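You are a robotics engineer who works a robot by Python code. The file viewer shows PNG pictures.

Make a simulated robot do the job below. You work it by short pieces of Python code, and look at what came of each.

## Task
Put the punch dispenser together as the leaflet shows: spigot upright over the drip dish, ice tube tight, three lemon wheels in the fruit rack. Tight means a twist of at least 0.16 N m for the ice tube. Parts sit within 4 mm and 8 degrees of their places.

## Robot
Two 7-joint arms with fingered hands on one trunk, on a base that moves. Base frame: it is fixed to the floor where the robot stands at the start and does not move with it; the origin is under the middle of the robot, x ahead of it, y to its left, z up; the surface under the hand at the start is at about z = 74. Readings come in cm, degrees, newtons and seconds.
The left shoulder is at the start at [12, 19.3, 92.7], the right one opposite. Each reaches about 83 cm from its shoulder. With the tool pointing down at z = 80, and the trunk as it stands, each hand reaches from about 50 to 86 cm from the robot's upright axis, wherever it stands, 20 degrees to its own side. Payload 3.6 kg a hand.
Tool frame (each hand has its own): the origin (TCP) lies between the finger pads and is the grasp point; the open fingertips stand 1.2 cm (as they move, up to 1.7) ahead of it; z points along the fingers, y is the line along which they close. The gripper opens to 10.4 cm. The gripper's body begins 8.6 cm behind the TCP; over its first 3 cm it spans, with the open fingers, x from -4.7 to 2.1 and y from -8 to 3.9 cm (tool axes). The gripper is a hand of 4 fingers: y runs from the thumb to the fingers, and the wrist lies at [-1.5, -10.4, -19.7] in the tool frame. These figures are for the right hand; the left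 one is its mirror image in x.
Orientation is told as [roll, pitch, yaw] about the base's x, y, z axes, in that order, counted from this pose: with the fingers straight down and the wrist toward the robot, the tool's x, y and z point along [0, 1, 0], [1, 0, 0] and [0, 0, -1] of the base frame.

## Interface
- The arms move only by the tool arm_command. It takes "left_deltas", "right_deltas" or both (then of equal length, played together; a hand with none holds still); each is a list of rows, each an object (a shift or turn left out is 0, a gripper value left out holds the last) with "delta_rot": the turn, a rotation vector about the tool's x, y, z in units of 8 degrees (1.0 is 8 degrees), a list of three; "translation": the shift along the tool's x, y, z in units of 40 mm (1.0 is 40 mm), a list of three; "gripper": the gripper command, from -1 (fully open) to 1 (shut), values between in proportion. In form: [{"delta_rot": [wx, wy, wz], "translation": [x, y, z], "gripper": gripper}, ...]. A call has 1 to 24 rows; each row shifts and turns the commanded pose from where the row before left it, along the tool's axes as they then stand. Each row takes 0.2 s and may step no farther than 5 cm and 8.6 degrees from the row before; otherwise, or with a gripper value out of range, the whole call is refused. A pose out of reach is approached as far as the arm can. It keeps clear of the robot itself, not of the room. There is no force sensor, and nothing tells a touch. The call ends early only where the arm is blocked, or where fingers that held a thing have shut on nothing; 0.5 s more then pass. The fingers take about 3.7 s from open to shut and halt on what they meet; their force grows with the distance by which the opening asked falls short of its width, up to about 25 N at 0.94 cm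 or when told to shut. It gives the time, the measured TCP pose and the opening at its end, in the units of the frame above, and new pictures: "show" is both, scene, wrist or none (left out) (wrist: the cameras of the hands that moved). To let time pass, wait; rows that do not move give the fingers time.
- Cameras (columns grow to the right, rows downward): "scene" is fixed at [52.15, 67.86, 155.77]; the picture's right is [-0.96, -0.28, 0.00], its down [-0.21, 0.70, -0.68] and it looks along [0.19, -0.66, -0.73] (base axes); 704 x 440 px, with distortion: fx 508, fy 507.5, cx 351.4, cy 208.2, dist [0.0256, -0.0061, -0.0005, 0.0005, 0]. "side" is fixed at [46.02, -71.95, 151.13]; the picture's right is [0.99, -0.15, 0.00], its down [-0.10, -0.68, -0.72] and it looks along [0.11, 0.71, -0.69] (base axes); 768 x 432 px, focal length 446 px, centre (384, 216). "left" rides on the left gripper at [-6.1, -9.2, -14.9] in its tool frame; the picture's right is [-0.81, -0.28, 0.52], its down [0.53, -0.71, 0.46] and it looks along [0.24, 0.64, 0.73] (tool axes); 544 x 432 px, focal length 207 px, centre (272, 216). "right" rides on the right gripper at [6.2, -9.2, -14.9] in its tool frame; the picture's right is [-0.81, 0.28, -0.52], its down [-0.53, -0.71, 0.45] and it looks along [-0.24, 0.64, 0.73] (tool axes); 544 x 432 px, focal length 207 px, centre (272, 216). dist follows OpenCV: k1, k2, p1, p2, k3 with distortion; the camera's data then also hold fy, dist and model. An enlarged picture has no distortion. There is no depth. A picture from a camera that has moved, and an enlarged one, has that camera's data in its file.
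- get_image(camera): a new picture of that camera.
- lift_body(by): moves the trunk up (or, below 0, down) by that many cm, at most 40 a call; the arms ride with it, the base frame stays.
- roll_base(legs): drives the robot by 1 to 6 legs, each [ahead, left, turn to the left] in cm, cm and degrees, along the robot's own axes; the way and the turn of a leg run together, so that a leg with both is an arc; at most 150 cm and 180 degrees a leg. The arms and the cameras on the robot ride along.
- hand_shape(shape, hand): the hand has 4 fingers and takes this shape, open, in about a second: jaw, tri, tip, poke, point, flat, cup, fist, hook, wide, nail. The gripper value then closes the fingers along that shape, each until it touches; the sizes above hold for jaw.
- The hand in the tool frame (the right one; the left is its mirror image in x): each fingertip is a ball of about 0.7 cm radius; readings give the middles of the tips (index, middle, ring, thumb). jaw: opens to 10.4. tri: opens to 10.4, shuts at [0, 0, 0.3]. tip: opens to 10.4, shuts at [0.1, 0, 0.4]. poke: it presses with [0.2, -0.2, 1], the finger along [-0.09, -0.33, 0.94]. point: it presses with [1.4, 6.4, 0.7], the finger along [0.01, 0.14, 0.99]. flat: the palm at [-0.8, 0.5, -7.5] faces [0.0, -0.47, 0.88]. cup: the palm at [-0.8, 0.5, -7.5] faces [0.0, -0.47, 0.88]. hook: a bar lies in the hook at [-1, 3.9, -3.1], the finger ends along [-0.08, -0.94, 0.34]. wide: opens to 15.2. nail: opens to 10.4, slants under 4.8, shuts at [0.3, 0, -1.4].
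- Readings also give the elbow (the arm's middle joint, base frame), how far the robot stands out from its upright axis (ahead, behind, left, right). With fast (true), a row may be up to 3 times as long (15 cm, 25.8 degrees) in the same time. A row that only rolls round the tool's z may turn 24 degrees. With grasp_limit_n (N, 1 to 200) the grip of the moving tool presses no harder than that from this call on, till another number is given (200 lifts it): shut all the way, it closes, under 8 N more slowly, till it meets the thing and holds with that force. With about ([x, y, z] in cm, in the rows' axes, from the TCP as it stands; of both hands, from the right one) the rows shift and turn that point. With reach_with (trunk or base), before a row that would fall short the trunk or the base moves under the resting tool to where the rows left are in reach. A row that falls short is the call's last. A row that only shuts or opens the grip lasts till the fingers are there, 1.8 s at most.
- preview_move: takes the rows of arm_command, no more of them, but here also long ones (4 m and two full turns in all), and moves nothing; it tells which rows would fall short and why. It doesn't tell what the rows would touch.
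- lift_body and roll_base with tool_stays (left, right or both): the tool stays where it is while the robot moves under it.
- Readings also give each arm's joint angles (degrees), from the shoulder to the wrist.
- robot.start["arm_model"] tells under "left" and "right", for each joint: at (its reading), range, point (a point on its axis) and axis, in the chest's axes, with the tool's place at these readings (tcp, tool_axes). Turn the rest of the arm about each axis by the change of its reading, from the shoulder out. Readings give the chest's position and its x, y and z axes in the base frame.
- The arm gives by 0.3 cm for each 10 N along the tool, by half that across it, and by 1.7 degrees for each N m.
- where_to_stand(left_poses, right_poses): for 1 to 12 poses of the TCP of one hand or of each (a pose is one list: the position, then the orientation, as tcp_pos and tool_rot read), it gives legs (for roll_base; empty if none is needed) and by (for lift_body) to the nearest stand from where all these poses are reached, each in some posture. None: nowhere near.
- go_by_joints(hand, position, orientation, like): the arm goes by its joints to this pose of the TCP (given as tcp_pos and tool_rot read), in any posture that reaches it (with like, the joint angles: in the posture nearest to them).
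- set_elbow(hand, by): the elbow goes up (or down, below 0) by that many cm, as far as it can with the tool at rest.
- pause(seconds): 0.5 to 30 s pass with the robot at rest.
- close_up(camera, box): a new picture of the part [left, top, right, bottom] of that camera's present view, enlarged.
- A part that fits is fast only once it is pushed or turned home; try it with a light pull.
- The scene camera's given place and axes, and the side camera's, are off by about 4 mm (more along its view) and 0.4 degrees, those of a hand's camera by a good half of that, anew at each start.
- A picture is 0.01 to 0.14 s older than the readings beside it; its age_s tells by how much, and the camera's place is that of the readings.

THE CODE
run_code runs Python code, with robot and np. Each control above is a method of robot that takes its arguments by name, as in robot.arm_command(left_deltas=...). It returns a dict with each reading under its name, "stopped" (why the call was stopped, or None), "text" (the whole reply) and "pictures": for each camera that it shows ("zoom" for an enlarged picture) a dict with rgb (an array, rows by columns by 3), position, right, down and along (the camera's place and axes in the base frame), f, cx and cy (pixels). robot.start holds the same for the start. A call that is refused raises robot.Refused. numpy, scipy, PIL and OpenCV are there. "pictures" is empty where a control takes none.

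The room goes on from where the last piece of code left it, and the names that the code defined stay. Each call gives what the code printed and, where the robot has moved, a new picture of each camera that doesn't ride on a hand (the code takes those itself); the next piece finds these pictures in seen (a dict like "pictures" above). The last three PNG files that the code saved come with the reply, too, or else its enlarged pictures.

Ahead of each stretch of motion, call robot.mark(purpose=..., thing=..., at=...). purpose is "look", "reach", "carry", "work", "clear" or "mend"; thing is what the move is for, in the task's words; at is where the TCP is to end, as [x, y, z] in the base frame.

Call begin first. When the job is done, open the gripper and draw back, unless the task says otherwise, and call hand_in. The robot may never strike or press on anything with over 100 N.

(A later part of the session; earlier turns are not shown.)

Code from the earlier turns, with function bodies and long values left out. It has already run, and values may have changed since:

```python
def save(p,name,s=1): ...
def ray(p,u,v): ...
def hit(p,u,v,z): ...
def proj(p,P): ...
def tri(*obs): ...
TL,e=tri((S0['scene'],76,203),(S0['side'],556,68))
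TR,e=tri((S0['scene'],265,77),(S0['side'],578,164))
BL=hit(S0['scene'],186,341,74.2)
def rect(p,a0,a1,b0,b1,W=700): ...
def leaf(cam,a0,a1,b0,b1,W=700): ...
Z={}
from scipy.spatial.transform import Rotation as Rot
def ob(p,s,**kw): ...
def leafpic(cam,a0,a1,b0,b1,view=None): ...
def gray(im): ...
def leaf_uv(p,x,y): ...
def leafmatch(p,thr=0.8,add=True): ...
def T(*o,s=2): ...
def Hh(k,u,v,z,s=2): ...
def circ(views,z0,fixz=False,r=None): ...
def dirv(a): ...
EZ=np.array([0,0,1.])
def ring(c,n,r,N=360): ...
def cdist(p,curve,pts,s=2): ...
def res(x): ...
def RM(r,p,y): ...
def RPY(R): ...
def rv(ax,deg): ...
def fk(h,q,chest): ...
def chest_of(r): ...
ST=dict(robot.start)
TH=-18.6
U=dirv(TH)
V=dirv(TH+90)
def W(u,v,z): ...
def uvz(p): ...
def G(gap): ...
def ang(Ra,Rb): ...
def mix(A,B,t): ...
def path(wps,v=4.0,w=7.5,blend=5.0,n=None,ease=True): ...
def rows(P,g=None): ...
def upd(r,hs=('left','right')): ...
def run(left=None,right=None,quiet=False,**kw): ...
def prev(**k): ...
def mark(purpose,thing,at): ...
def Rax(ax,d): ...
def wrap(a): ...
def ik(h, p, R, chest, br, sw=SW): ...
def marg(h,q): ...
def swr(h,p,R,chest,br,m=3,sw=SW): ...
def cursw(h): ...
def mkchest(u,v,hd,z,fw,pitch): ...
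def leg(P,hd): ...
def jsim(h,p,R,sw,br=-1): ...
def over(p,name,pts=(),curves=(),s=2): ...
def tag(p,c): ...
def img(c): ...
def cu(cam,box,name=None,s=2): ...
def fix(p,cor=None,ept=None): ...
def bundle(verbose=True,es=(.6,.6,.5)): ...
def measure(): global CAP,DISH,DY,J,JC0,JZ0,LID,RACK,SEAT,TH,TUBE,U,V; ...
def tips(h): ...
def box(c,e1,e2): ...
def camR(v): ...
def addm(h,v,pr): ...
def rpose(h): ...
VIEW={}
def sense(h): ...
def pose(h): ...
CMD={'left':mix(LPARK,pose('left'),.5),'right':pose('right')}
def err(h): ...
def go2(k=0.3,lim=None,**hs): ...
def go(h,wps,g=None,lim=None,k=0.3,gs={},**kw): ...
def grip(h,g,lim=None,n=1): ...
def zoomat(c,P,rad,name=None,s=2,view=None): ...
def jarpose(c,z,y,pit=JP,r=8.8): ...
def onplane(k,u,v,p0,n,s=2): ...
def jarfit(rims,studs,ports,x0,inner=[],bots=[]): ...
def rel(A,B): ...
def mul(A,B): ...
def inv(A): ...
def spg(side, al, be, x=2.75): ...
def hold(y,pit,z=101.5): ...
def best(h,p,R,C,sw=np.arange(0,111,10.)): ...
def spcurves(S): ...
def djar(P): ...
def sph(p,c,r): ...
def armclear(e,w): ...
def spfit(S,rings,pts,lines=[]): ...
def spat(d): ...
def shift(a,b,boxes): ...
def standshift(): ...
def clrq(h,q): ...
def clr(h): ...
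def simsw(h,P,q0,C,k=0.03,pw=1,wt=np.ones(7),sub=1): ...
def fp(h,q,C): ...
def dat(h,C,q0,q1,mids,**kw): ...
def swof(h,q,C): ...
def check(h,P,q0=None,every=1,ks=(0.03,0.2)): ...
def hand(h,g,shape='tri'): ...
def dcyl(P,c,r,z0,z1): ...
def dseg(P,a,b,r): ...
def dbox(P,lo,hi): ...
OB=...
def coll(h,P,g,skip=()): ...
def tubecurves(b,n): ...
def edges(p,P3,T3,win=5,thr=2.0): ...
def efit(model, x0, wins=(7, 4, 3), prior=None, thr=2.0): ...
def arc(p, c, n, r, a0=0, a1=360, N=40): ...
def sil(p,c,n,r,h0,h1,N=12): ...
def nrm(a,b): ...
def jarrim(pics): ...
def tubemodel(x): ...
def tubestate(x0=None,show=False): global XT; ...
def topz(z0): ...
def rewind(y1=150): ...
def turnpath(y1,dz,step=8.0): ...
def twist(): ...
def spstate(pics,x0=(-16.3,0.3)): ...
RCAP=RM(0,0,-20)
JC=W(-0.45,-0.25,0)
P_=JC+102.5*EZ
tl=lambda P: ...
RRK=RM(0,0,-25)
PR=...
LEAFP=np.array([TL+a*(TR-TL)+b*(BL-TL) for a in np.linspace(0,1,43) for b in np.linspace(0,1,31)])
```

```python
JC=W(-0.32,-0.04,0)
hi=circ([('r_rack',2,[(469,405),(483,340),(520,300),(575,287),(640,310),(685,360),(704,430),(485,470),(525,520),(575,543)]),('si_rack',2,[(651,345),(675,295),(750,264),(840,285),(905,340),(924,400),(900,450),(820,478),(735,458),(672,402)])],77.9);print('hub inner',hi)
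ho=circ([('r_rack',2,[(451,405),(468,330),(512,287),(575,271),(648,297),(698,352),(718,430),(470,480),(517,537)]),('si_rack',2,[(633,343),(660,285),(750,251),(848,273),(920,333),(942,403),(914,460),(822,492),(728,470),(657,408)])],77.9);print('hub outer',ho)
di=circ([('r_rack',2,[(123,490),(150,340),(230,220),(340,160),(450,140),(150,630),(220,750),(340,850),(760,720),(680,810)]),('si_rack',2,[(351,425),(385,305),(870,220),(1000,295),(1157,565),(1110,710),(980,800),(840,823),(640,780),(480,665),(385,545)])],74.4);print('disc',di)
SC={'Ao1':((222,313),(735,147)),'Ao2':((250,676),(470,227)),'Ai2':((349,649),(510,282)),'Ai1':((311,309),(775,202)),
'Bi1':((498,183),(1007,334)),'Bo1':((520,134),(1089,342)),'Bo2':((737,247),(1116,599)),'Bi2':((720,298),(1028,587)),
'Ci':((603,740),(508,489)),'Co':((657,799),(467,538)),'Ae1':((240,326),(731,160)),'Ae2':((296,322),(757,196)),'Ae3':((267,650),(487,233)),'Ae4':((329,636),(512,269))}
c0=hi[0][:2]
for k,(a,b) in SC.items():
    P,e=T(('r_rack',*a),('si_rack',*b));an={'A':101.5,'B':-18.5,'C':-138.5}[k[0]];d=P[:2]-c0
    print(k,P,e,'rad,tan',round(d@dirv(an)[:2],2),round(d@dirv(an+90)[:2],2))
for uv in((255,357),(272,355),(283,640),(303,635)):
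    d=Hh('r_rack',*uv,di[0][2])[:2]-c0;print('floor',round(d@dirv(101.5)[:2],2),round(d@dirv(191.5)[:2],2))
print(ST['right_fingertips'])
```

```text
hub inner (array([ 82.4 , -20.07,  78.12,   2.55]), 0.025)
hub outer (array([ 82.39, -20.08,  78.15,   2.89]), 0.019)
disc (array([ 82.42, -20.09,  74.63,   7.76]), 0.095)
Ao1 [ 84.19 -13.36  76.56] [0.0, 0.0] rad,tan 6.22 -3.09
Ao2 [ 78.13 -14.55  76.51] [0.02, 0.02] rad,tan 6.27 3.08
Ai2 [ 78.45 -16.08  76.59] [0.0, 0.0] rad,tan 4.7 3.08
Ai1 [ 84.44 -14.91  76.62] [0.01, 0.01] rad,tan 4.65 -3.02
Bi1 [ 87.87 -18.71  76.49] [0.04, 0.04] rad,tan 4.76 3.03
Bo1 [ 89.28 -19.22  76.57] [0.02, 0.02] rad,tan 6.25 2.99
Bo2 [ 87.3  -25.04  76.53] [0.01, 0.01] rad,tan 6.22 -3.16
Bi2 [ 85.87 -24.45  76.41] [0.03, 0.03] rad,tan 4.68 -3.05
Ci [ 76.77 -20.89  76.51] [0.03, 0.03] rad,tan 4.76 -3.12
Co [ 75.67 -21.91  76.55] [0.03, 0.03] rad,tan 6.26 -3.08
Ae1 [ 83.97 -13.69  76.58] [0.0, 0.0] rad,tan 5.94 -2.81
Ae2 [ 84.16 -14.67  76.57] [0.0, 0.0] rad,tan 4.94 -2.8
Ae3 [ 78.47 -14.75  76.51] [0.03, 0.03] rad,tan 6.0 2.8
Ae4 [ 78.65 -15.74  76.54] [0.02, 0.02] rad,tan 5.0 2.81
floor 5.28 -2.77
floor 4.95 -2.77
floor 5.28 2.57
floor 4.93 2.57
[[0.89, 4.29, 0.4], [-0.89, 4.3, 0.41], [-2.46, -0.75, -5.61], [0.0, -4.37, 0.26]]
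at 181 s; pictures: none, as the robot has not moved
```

```python
RK0=np.array([82.42,-20.06,78.05])
go('right',[(np.r_[RK0[:2],77.68]+0.08*RRK[:,1]+np.array([0,0.04,0]),RRK)],g=G(6.9))
grip('right',1,lim=10)
Z['r_rack2']=zoomat('right',np.r_[RK0[:2],76],9,'a.png');Z['si_rack2']=zoomat('side',np.r_[RK0[:2],76],8.5,'b.png')
def rackcurves(o,R):
    # o = centre of the hub's top, R[:,0] toward one slot, R[:,2] up
    n=R[:,2];L=[ring(o,n,2.9),ring(o,n,2.55),ring(o-3.52*n,n,7.79)]
    for a in(0,120,240):
        Q=R@rv(EZ,a);L.append(o+np.array([(4.7,-3.07,-1.58),(6.24,-3.07,-1.58),(6.24,3.07,-1.58),(4.7,3.07,-1.58),(4.7,-3.07,-1.58)])@Q.T)
    return L
for k,n in(('r_rack2','a.png'),('si_rack2','b.png')): over(Z[k],n,[],rackcurves(np.array([82.4,-20.075,78.13]),rv(EZ,-18.5)))
```

```text
["right joints allow a turn about the tool's z of: [60.0, -20.0]"]
right [ 82.42 -19.94  77.66] uvz [ 20.97 -20.45  77.66] [  0.02  -0.1  -24.91] gap 6.89 err [-0.08  0.12 -0.02] [-0.03 -0.1   0.09] 
  q [76.8, 42.0, -89.7, 60.6, 38.4, -37.2, 67.9] elb [-11.68 -32.28 111.95] rows 3 t 182.2
["right joints allow a turn about the tool's z of: [60.0, -20.0]"]
gap 5.02 [[0.96, 3.1, 0.36], [-0.97, 3.22, 0.36], [-2.5, -0.69, -6.14], [-0.04, -3.36, 0.31]] err [-0.04  0.05 -0.  ] [-0.04 -0.08  0.04] t 183.9
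at 184 s; pictures: scene, side, a.png, b.png
```

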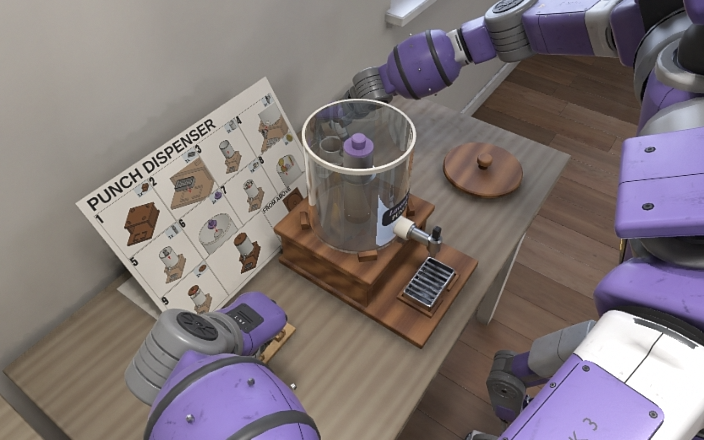

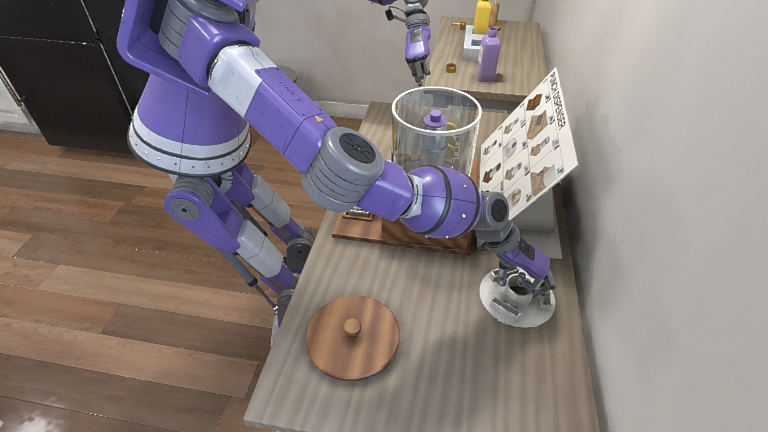

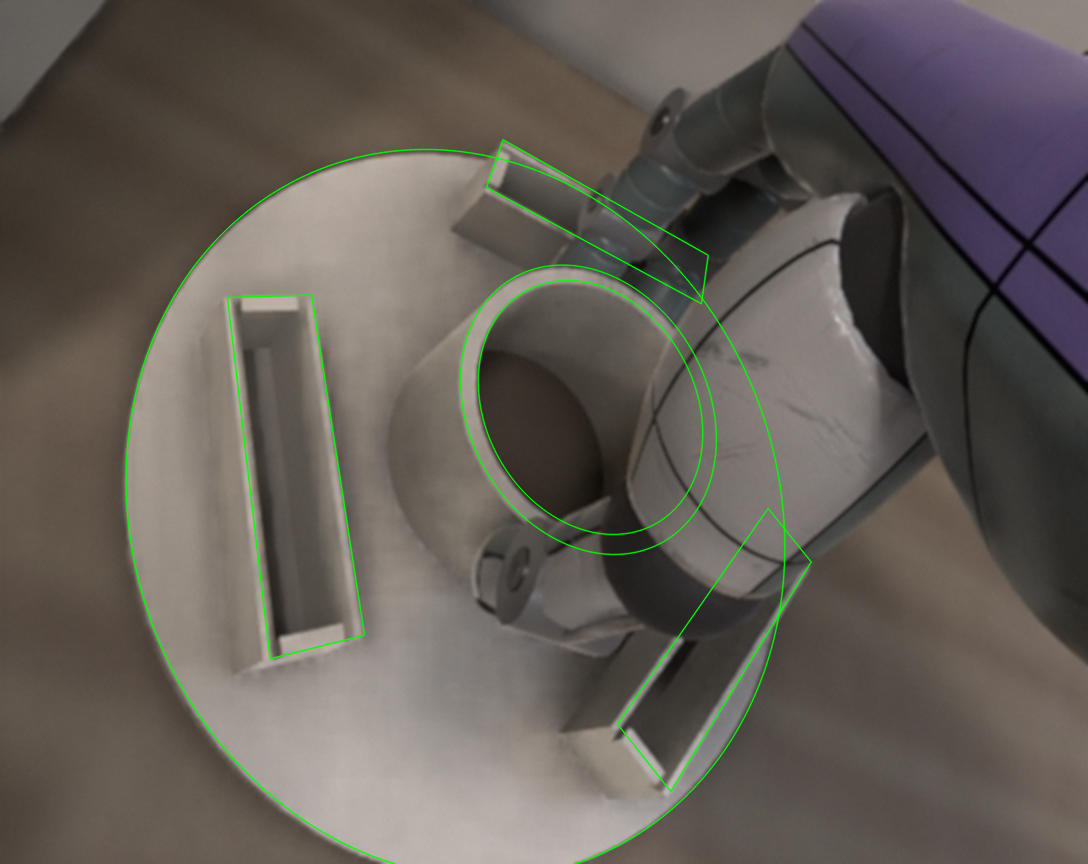

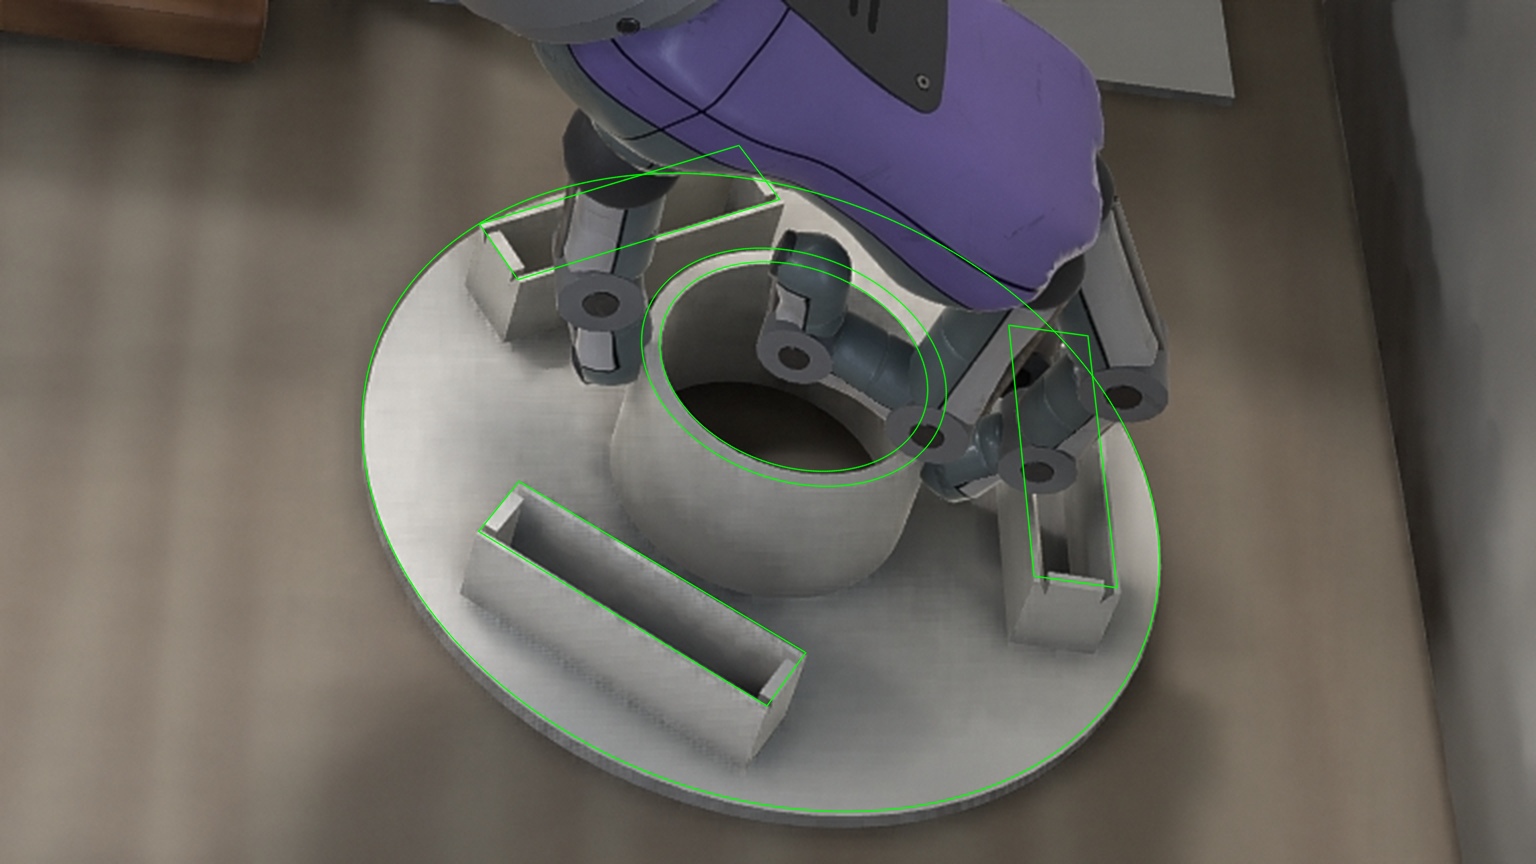

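```python
Tk=rel(pose('right'),(np.array([82.4,-20.08,78.1]),rv(EZ,-18.5)));print(Tk[0])
def handfor(o,R,Tr): return mul((np.array(o,float),R),inv(Tr))
RKR=rv(EZ,TH+60)
hv=handfor(JC+106.8*EZ,RKR,Tk);print(uvz(hv[0]),RPY(hv[1]))
p0=CMD['right'][0]
PR=path([CMD['right'],(p0+12*EZ-1*V,RRK),(W(12,-21,111),RM(0,0,5)),(hv[0]+4.8*EZ,hv[1]),(hv[0]+2.8*EZ,hv[1])],blend=[5,8,1.5])
PR+=path([PR[-1],hv],n=4)[1:]
check('right',PR,every=3)
for X in PR:
    o,R=mul(X,Tk);rr=ring(o-3.9*R[:,2],R[:,2],7.8,72);r=np.linalg.norm(rr[:,:2]-JC[:2],axis=1)
    print(uvz(o).round(1),'bottom',rr[:,2].min().round(1),'r',r.min().round(1),r.max().round(1),'leaf',OB['leaf'](rr).min().round(1))
```

```text
[-0.11  0.02 -0.43]
[ -0.42   0.01 106.37] [ 0.   -0.12 34.87]
[ 21.1 -20.7  79.4] sw [97, 95] clr [9.9, 9.9] q [ 77.  44. -86.  64.  39. -40.  66.] m 61.0
[ 20.3 -21.4  90.6] sw [93, 87] clr [11.9, 11.8] q [ 81.  55. -76.  83.  44. -54.  57.] m 61.0
[ 16.1 -21.2 101.3] sw [88, 83] clr [18.6, 18.5] q [ 86.  66. -68. 100.  59. -62.  39.] m 44.0
[ 10.5 -17.9 110.2] sw [83, 78] clr [24.6, 24.5] q [ 91.  71. -61. 111.  74. -70.  25.] m 33.0
[  4.4  -8.2 111.1] sw [82, 76] clr [22.3, 22.0] q [ 93.  63. -61. 121.  75. -73.  27.] m 23.0
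[ -0.4  -0.  110.4] sw [81, 76] clr [19.3, 18.5] q [ 96.  52. -65. 125.  73. -74.  31.] m 19.0
[ -0.4   0.  107.5] sw [82, 77] clr [17.0, 16.4] q [ 93.  53. -68. 126.  69. -71.  31.] m 18.0
[ -0.4   0.  106.4] sw [82, 77] clr [16.1, 15.5] q [ 92.  53. -69. 126.  67. -70.  31.] m 18.0
[ 21.1 -20.6  78.1] bottom 74.2 r 21.9 37.5 leaf 6.7
[ 21.1 -20.8  79.8] bottom 75.9 r 22.0 37.6 leaf 6.4
[ 21.1 -21.1  83.3] bottom 79.4 r 22.2 37.8 leaf 5.8
[ 21.  -21.4  87.2] bottom 83.3 r 22.3 37.9 leaf 5.5
[ 20.4 -21.5  91. ] bottom 87.1 r 22.0 37.6 leaf 5.4
[ 19.2 -21.5  94.6] bottom 90.7 r 21.2 36.8 leaf 5.7
[ 17.7 -21.4  98.2] bottom 94.3 r 20.1 35.7 leaf 6.6
[ 16.2 -21.3 101.7] bottom 97.8 r 19.1 34.7 leaf 8.2
[ 14.6 -21.2 105.3] bottom 101.3 r 18.1 33.7 leaf 10.0
[ 12.8 -20.2 108.5] bottom 104.5 r 16.3 31.9 leaf 11.9
[ 10.6 -18.  110.6] bottom 106.7 r 13.2 28.8 leaf 13.3
[  8.5 -14.9 111.4] bottom 107.5 r 9.5 25.1 leaf 14.3
[  6.5 -11.6 111.5] bottom 107.6 r 5.6 21.2 leaf 15.3
[  4.5  -8.3 111.5] bottom 107.6 r 1.8 17.4 leaf 16.8
[  2.6  -4.9 111.6] bottom 107.7 r 2.1 13.5 leaf 18.6
[  0.7  -1.8 111.6] bottom 107.7 r 5.7 9.9 leaf 20.2
[ -0.3  -0.1 110.8] bottom 106.9 r 7.8 7.8 leaf 20.8
[ -0.3  -0.  109.6] bottom 105.7 r 7.8 7.8 leaf 20.2
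[ -0.3  -0.  109. ] bottom 105.1 r 7.8 7.8 leaf 19.9
[ -0.3  -0.  107.9] bottom 104.0 r 7.8 7.8 leaf 19.4
[ -0.3  -0.  107.2] bottom 103.3 r 7.8 7.8 leaf 19.0
[ -0.3  -0.  106.8] bottom 102.9 r 7.8 7.8 leaf 18.9
at 184 s; pictures: none, as the robot has not moved
```

```python
mark('carry','fruit rack',hv[0]-6.6*EZ)
PR=PR[:17]+[(hv[0]+z*EZ,hv[1]) for z in(2.8,1.8,1.0,0.4,0)]
go2(right=dict(P=PR))
P_=JC+104*EZ
Z['a']=zoomat('left',P_,9);Z['b']=zoomat('right',P_,9);Z['c']=zoomat('scene',P_,8);Z['d']=zoomat('side',P_,8)
for k in 'abc': over(Z[k],k+'.png',[],rackcurves(*mul(pose('right'),Tk)))
print(ST['right_fingertips'])
```

```text
["right joints allow a turn about the tool's z of: [160.0, -200.0]"]
right [ 69.06   6.25 106.35] uvz [ -0.07   0.08 106.35] [ 0.05 -0.08 34.64] gap 4.96 err [ 0.36 -0.05 -0.02] [ 0.02  0.06 -0.23] 
  q [104.3, 54.5, -83.5, 125.6, 69.6, -62.0, 34.4] elb [-11.59 -37.25 124.04] rows 21 t 188.6
[[0.96, 3.1, 0.36], [-0.85, 3.04, 0.39], [-2.54, -0.38, -6.52], [0.02, -3.4, 0.28]]
at 189 s; pictures: scene, side, a.png, b.png, c.png
```

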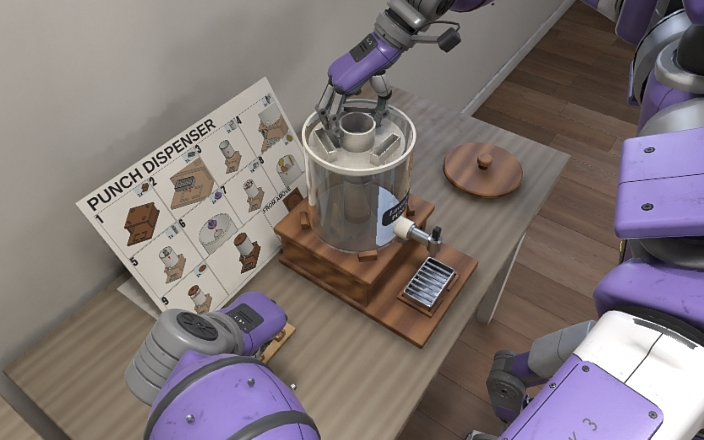

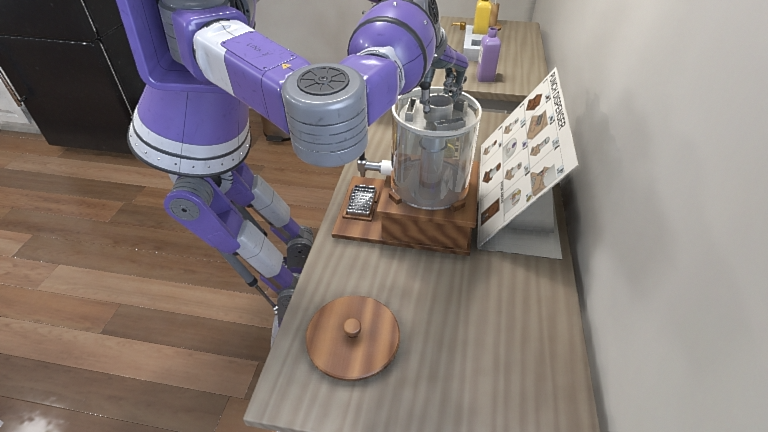

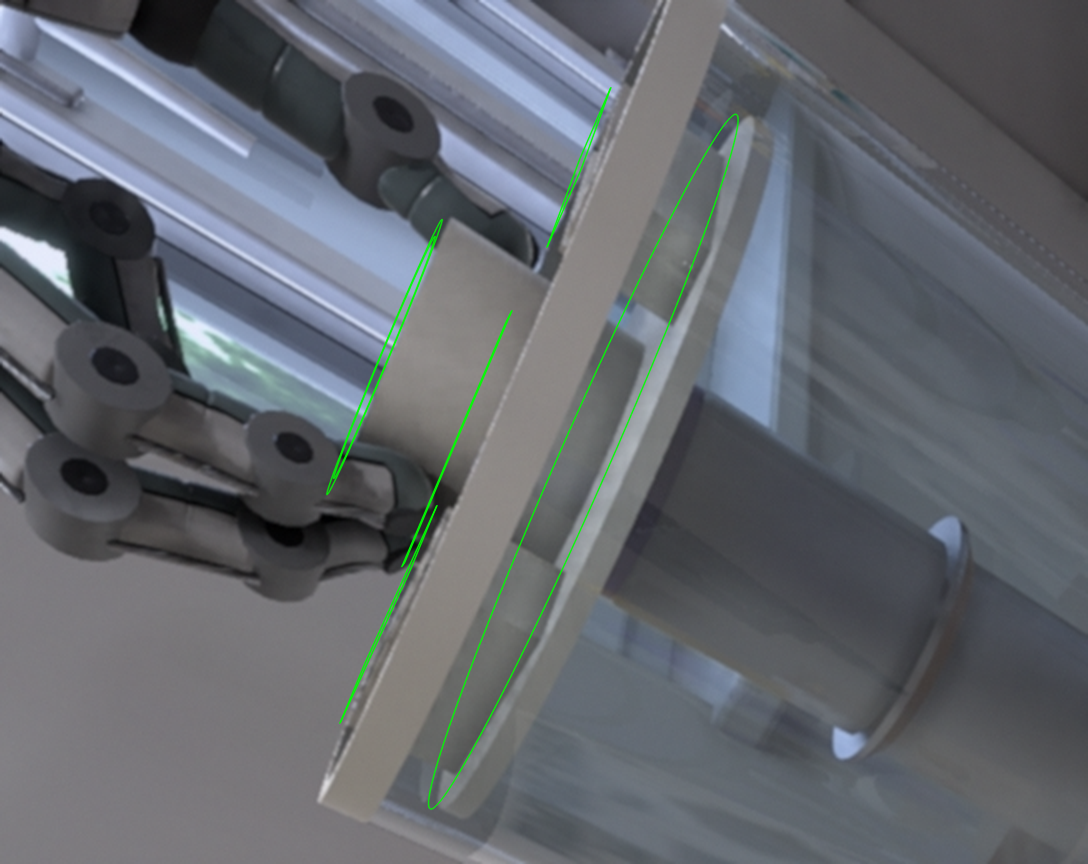

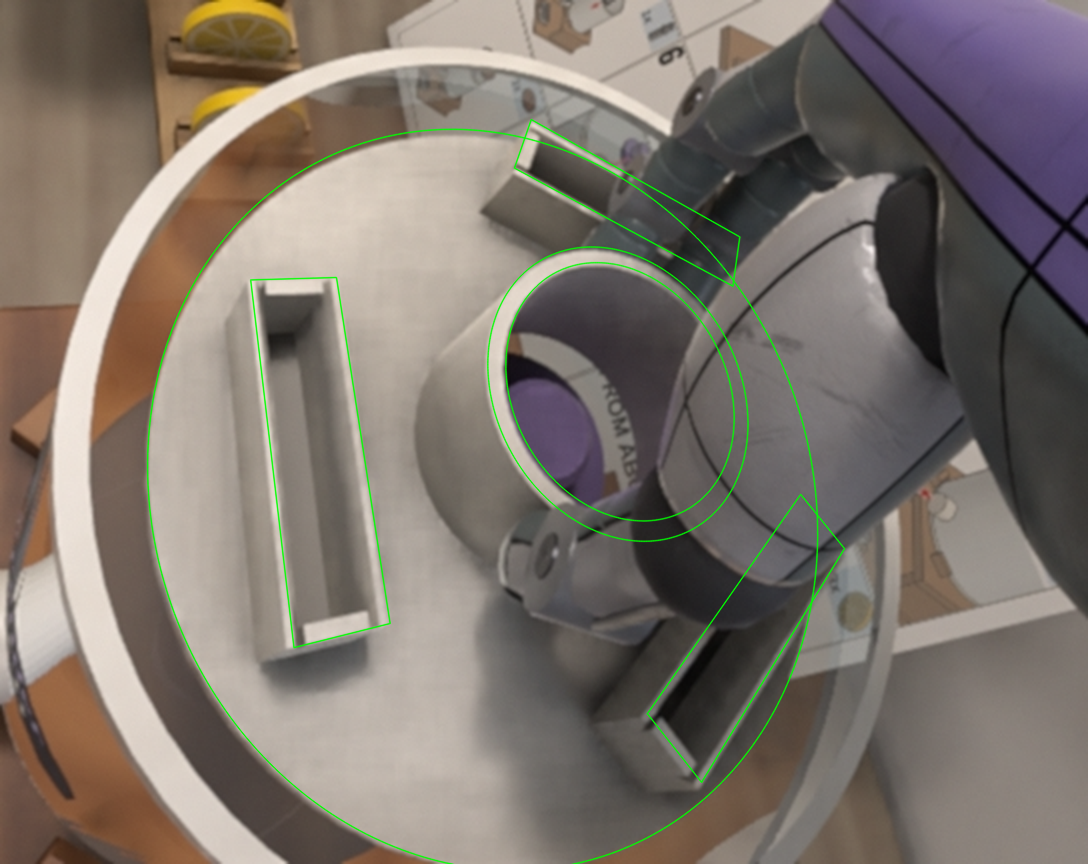

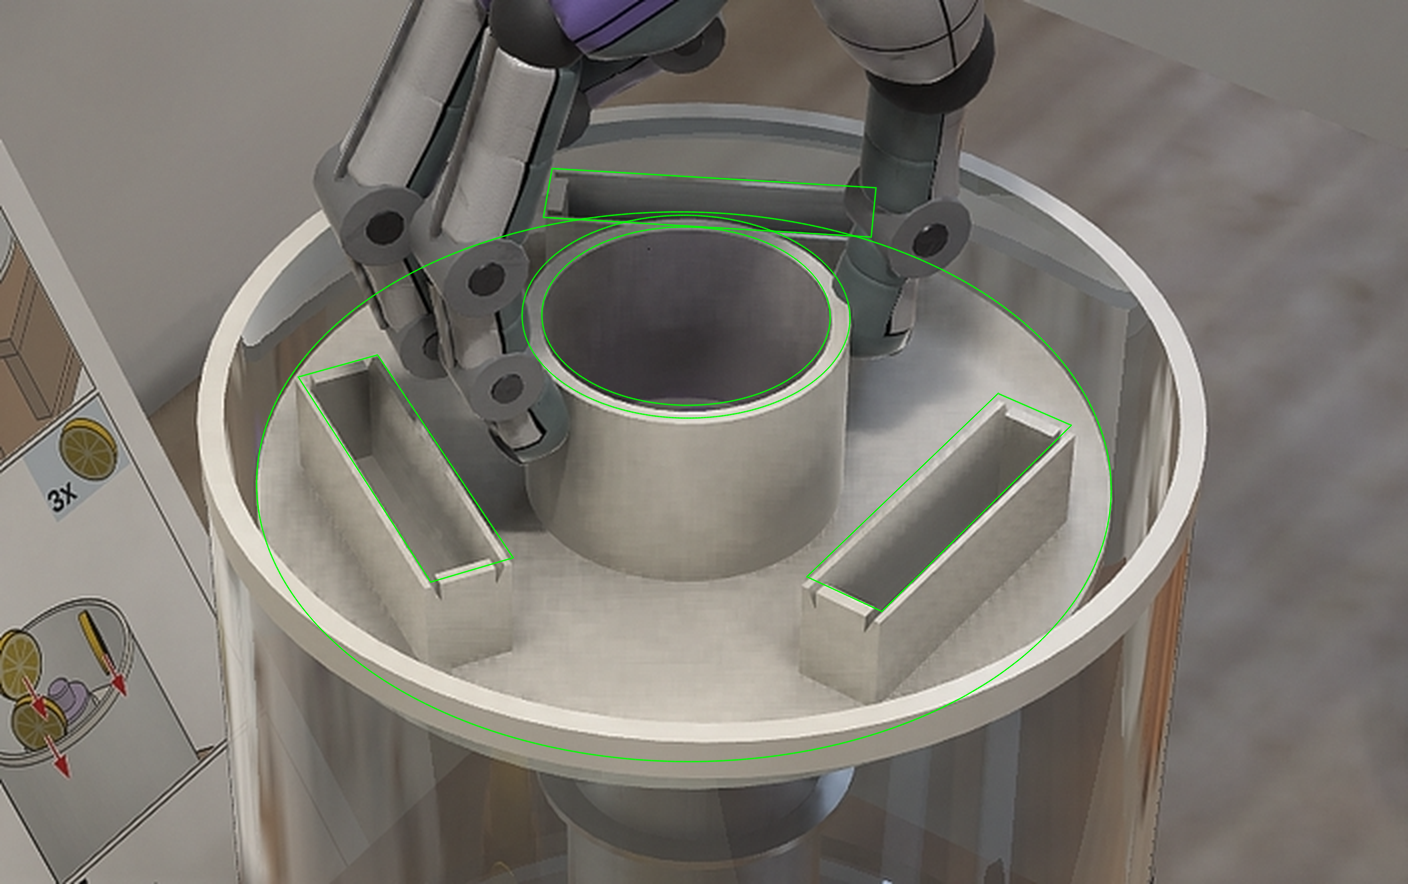

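```python
def rackmodel(o,R,pics):
    n=R[:,2];L=[]
    for p,aa in pics:
        for r,dz,a0,a1 in aa: L.append(arc(p,o+dz*n,n,r,a0,a1,30))
    return L
def rackfit(pics,X0):
    def mk(x): return X0[0]+x[0]*U+x[1]*V+x[2]*EZ,Rot.from_rotvec(np.radians(x[3]*U+x[4]*V)).as_matrix()@X0[1]
    x=efit(lambda x:rackmodel(*mk(x),pics),np.zeros(5),wins=(5,3,2),prior=[1e-3]*3+[.5,.5]);X=mk(x)
    print('hub top',uvz(X[0]),'bottom',uvz(X[0]-3.9*X[1][:,2]),'lean u,v',np.degrees([X[1][:,2]@U,X[1][:,2]@V]));return X
X0=mul(pose('right'),Tk);print(uvz(X0[0]))
AB={'b':[(2.55,0,-170,-20),(2.9,0,-170,-20),(7.78,-3.52,-120,80)],'c':[(2.55,0,-180,180),(2.9,0,-50,90),(7.78,-3.52,50,110),(7.78,-3.52,-110,-60)],'d':[(2.55,0,-180,180),(2.9,0,-30,90)]}
for ks in('cd','bc','bd','bcd'):
    print(ks);X=rackfit([(Z[k],AB[k]) for k in ks],X0);xr=jarrim([Z[k] for k in ks])
for k,n in zip('bcd','abc'): over(Z[k],n+'.png',[],rackcurves(*X)[:3]+[ring(W(*xr[:3]),EZ,xr[3]),ring(W(*xr[:3]),EZ,xr[4]),ring(W(*xr[:2],102.18),EZ,2.45),ring(W(*xr[:2],104.0),EZ,1.0),ring(X[0]-3.9*X[1][:,2],X[1][:,2],2.55)])
```

```text
[  0.03   0.03 106.78]
cd
edges [(30, 0.45), (30, 0.05), (25, 0.52), (22, 0.37), (16, 0.49), (22, 0.46)]
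hub top [ -0.05   0.14 106.77] bottom [ -0.04   0.12 102.87] lean u,v [-0.15  0.21]
edges [(40, 0.4), (39, 0.49), (32, 0.24), (28, 0.49)]
rim [ -0.31  -0.04 104.99   8.56   9.04]
bc
edges [(30, 0.27), (30, 0.46), (25, 0.52), (30, 0.3), (30, 0.05), (27, 0.77), (22, 0.38)]
hub top [  0.04   0.01 106.66] bottom [  0.05  -0.01 102.76] lean u,v [-0.22  0.36]
edges [(28, 0.5), (40, 0.25), (29, 0.29), (34, 0.29)]
rim [ -0.27  -0.05 104.97   8.55   9.05]
bd
edges [(30, 0.22), (29, 0.2), (23, 0.44), (17, 1.25), (23, 0.64)]
hub top [  0.02   0.01 106.75] bottom [  0.01  -0.09 102.85] lean u,v [0.17 1.52]
edges [(27, 0.51), (36, 0.3), (27, 0.34), (28, 0.74)]
rim [ -0.3   -0.05 104.97   8.52   9.05]
bcd
edges [(30, 0.41), (30, 0.55), (25, 0.25), (30, 0.45), (30, 0.09), (26, 0.71), (22, 0.49), (26, 0.61), (21, 0.61)]
hub top [  0.03   0.   106.66] bottom [  0.05  -0.02 102.76] lean u,v [-0.3   0.27]
edges [(28, 0.8), (40, 0.44), (40, 0.77), (28, 0.26), (32, 0.25), (27, 0.73)]
rim [ -0.29  -0.04 104.97   8.54   9.05]
at 189 s; pictures: a.png, b.png, c.png
```

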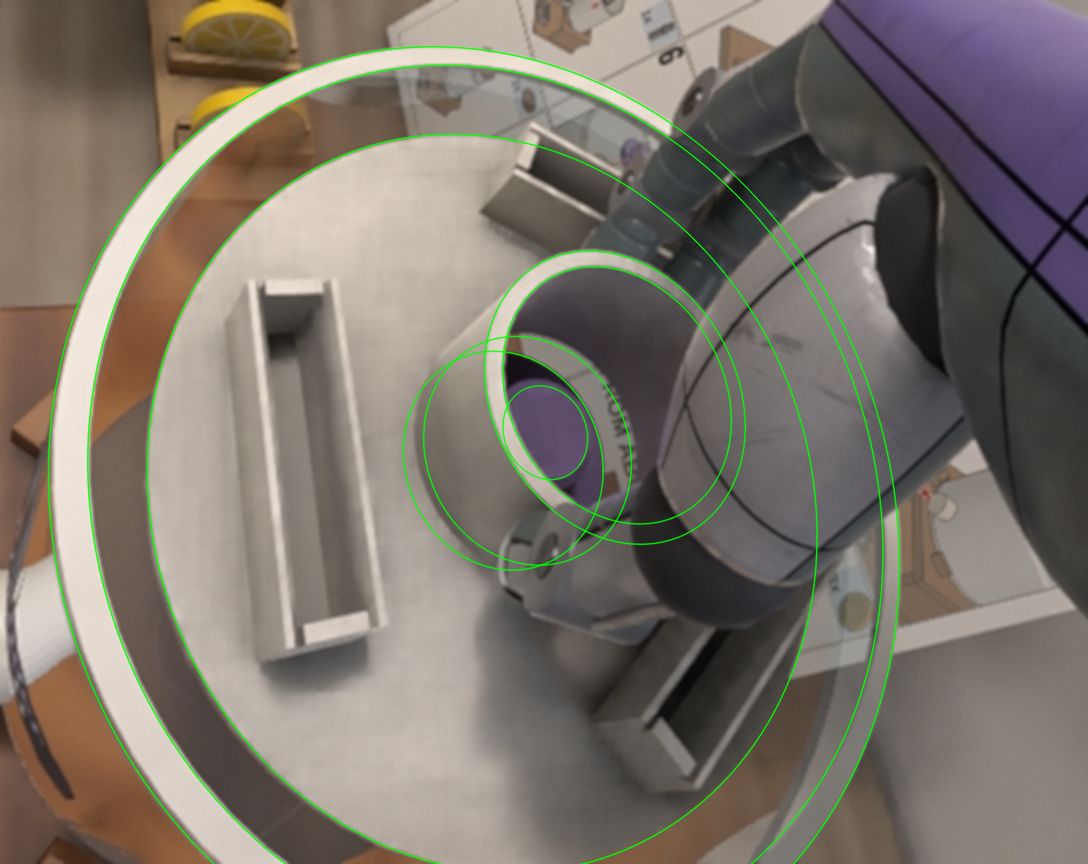

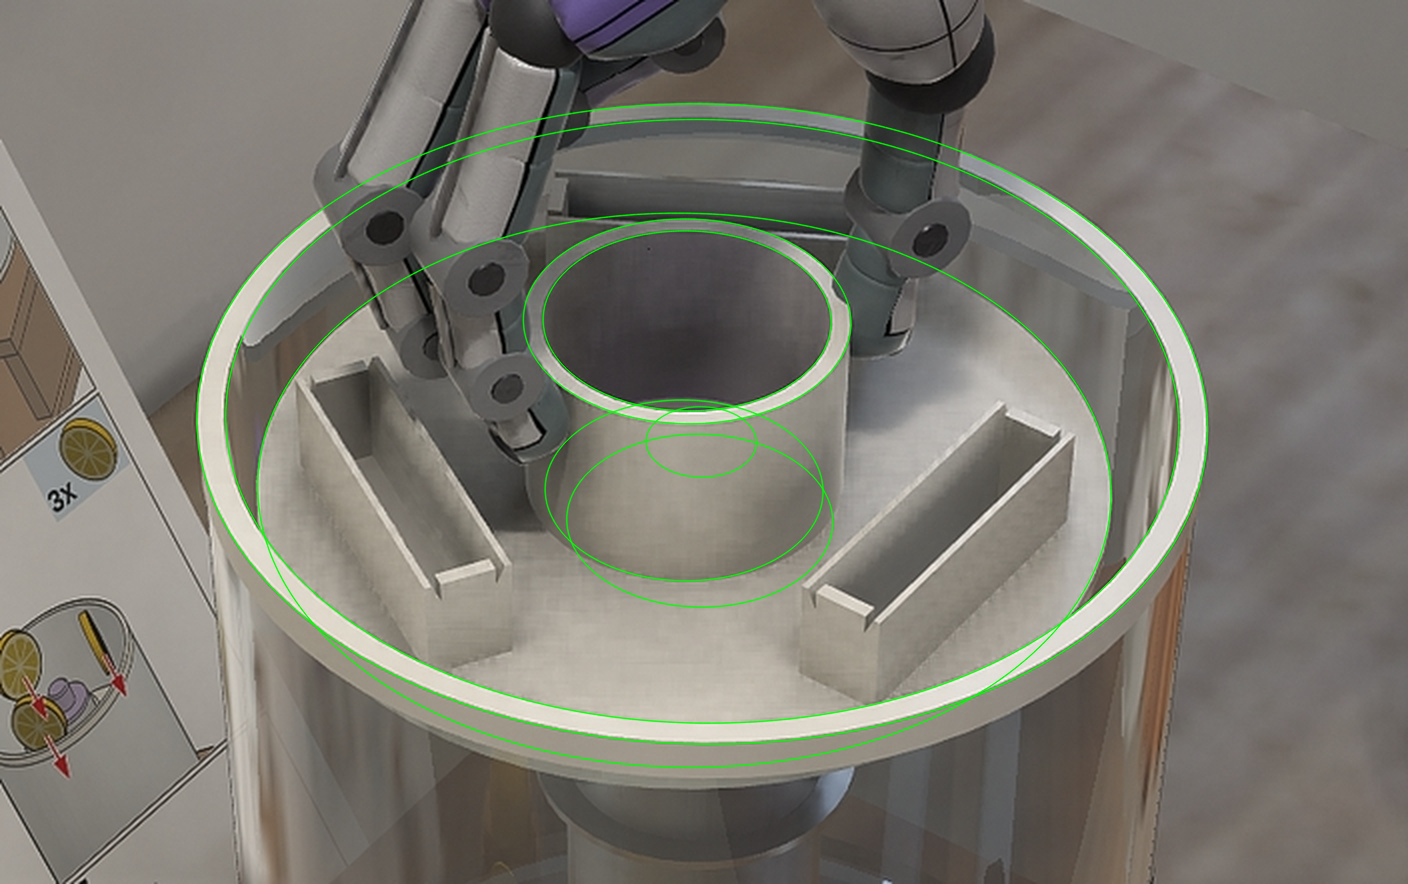

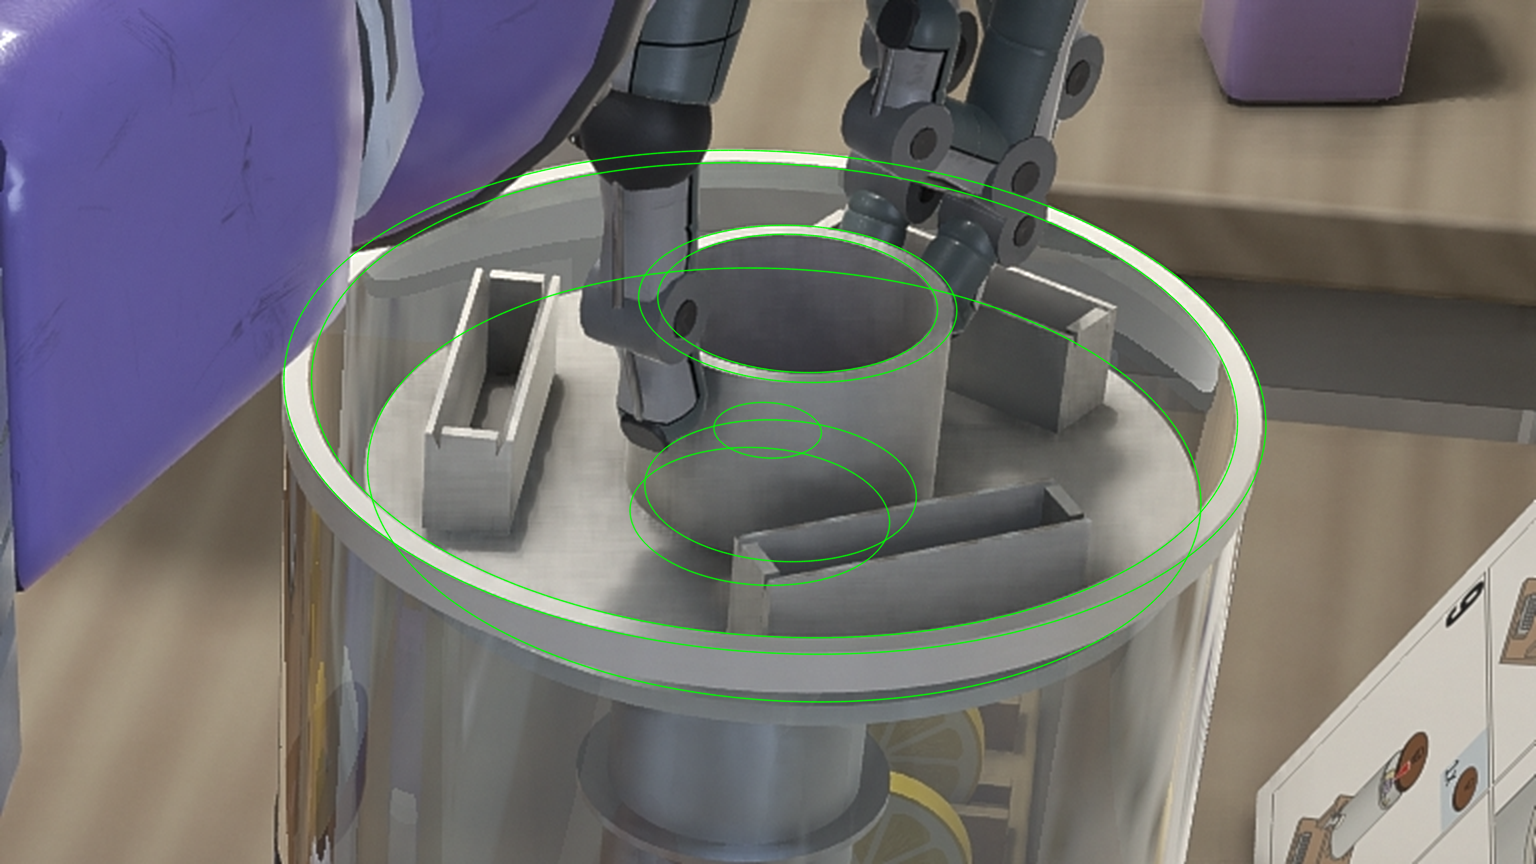

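```python
Tk=rel(pose('right'),X)
def rackstate(show=False):
    global X
    X0=mul(pose('right'),Tk);P_=JC+104*EZ
    Z['b']=zoomat('right',P_,9.5);Z['c']=zoomat('scene',P_,8);Z['d']=zoomat('side',P_,8)
    print('by hand',uvz(X0[0]-3.9*X0[1][:,2]));X=rackfit([(Z[k],AB[k]) for k in 'bcd'],X0);xr=jarrim([Z[k] for k in 'bcd'])
    if show: over(Z['b'],'a.png',[],rackcurves(*X)[:3]+[ring(W(*xr[:2],102.18),EZ,2.45)])
    return xr
go('right',[(CMD['right'][0]-0.2*U-0.02*V-0.38*EZ,CMD['right'][1])],n=3,k=0.5)
xr=rackstate(True)
```

```text
["right joints allow a turn about the tool's z of: [130.0, -200.0]"]
right [ 68.72   6.54 105.86] uvz [ -0.49   0.24 105.86] [ 0.02 -0.13 34.65] gap 4.93 err [ 0.11  0.21 -0.13] [ 0.01 -0.01 -0.16] 
  q [103.7, 54.5, -83.8, 126.4, 68.4, -61.9, 35.3] elb [-11.19 -37.48 123.77] rows 3 t 189.5
by hand [ -0.36   0.15 102.26]
edges [(15, 1.23), (16, 1.36), (14, 0.7), (30, 0.26), (30, 0.23), (20, 0.4), (21, 0.3), (15, 0.89), (23, 0.48)]
hub top [ -0.41   0.19 106.32] bottom [ -0.39   0.16 102.42] lean u,v [-0.33  0.43]
edges [(17, 1.32), (40, 0.57), (38, 0.52), (17, 0.54), (35, 0.52), (26, 0.51)]
rim [ -0.32  -0.03 104.99   8.57   9.04]
at 190 s; pictures: scene, side, a.png
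```

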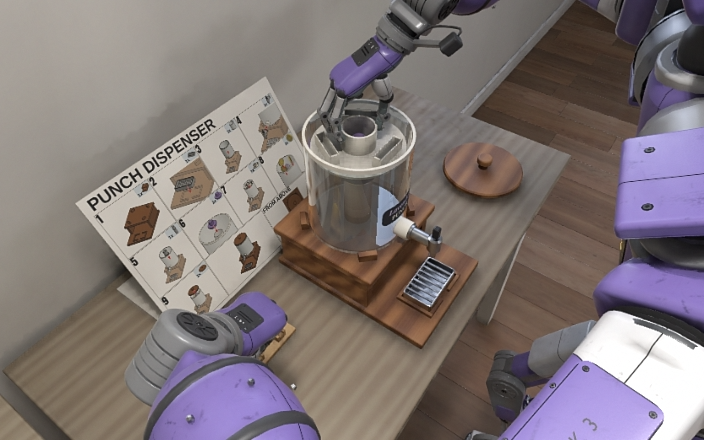

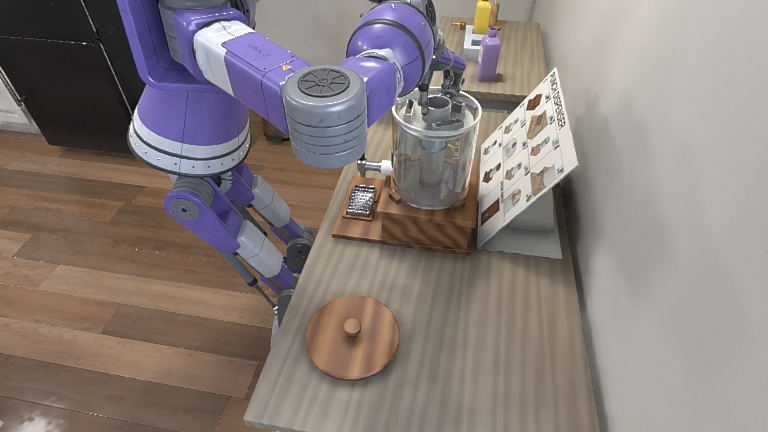

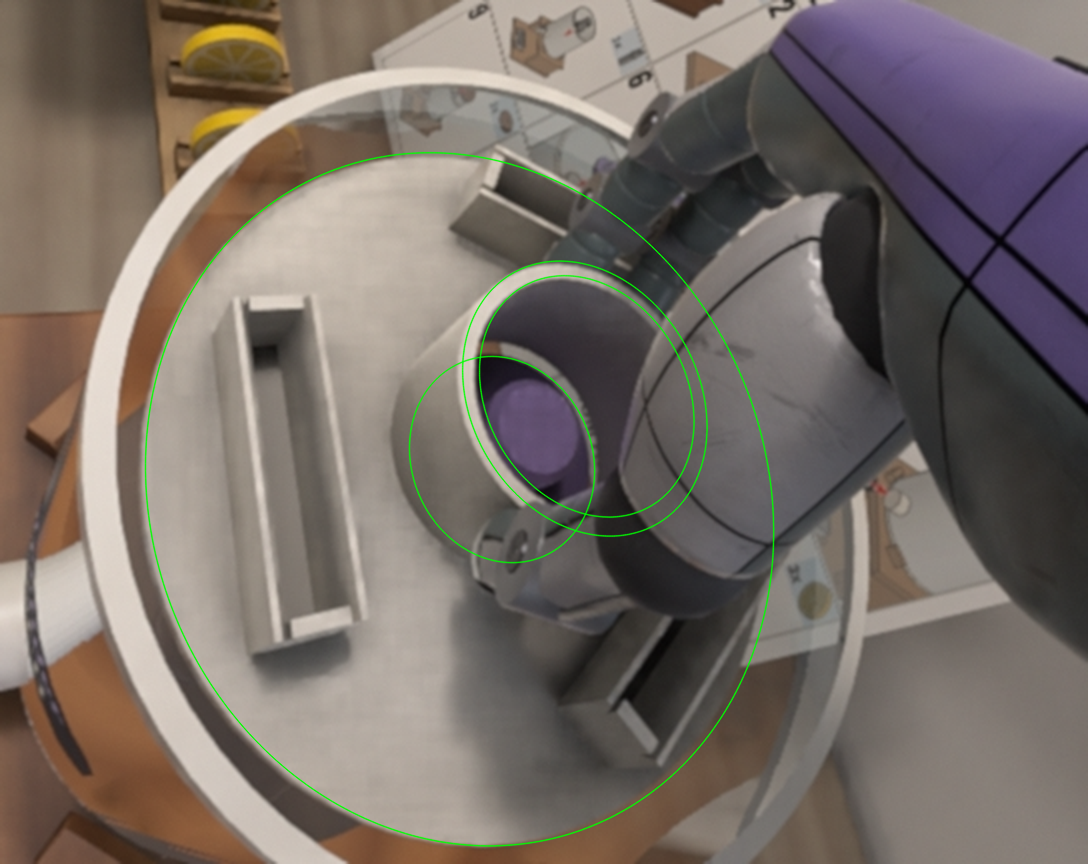

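```python
for i in range(2):
    v=img('right');print(uvz(v['position']))
sense('right');print(uvz(VIEW['right']['cp'][0]),uvz(pose('right')[0]),uvz(CMD['right'][0]))
xr=rackstate(False)
Z['e']=zoomat('right',JC+103*EZ,3.6,'a.png');Z['a']=zoomat('left',JC+102.3*EZ,4,'b.png')
over(Z['e'],'a.png',[],[ring(X[0]-3.9*X[1][:,2],X[1][:,2],2.55),ring(W(*xr[:2],102.18),EZ,2.45)])
```

```text
[-10.96  -3.46 120.75]
[-10.96  -3.46 120.75]
[ -0.53   0.27 105.82] [ -0.48   0.24 105.86] [ -0.5    0.12 105.92]
by hand [ -0.36   0.15 102.26]
edges [(15, 1.24), (16, 1.29), (14, 0.62), (30, 0.23), (30, 0.26), (20, 0.46), (21, 0.28), (14, 0.8), (23, 0.41)]
hub top [ -0.41   0.19 106.32] bottom [ -0.39   0.17 102.42] lean u,v [-0.34  0.42]
edges [(17, 1.31), (40, 0.6), (38, 0.5), (17, 0.51), (34, 0.49), (26, 0.55)]
rim [ -0.32  -0.03 104.99   8.57   9.04]
at 190 s; pictures: b.png, a.png
```

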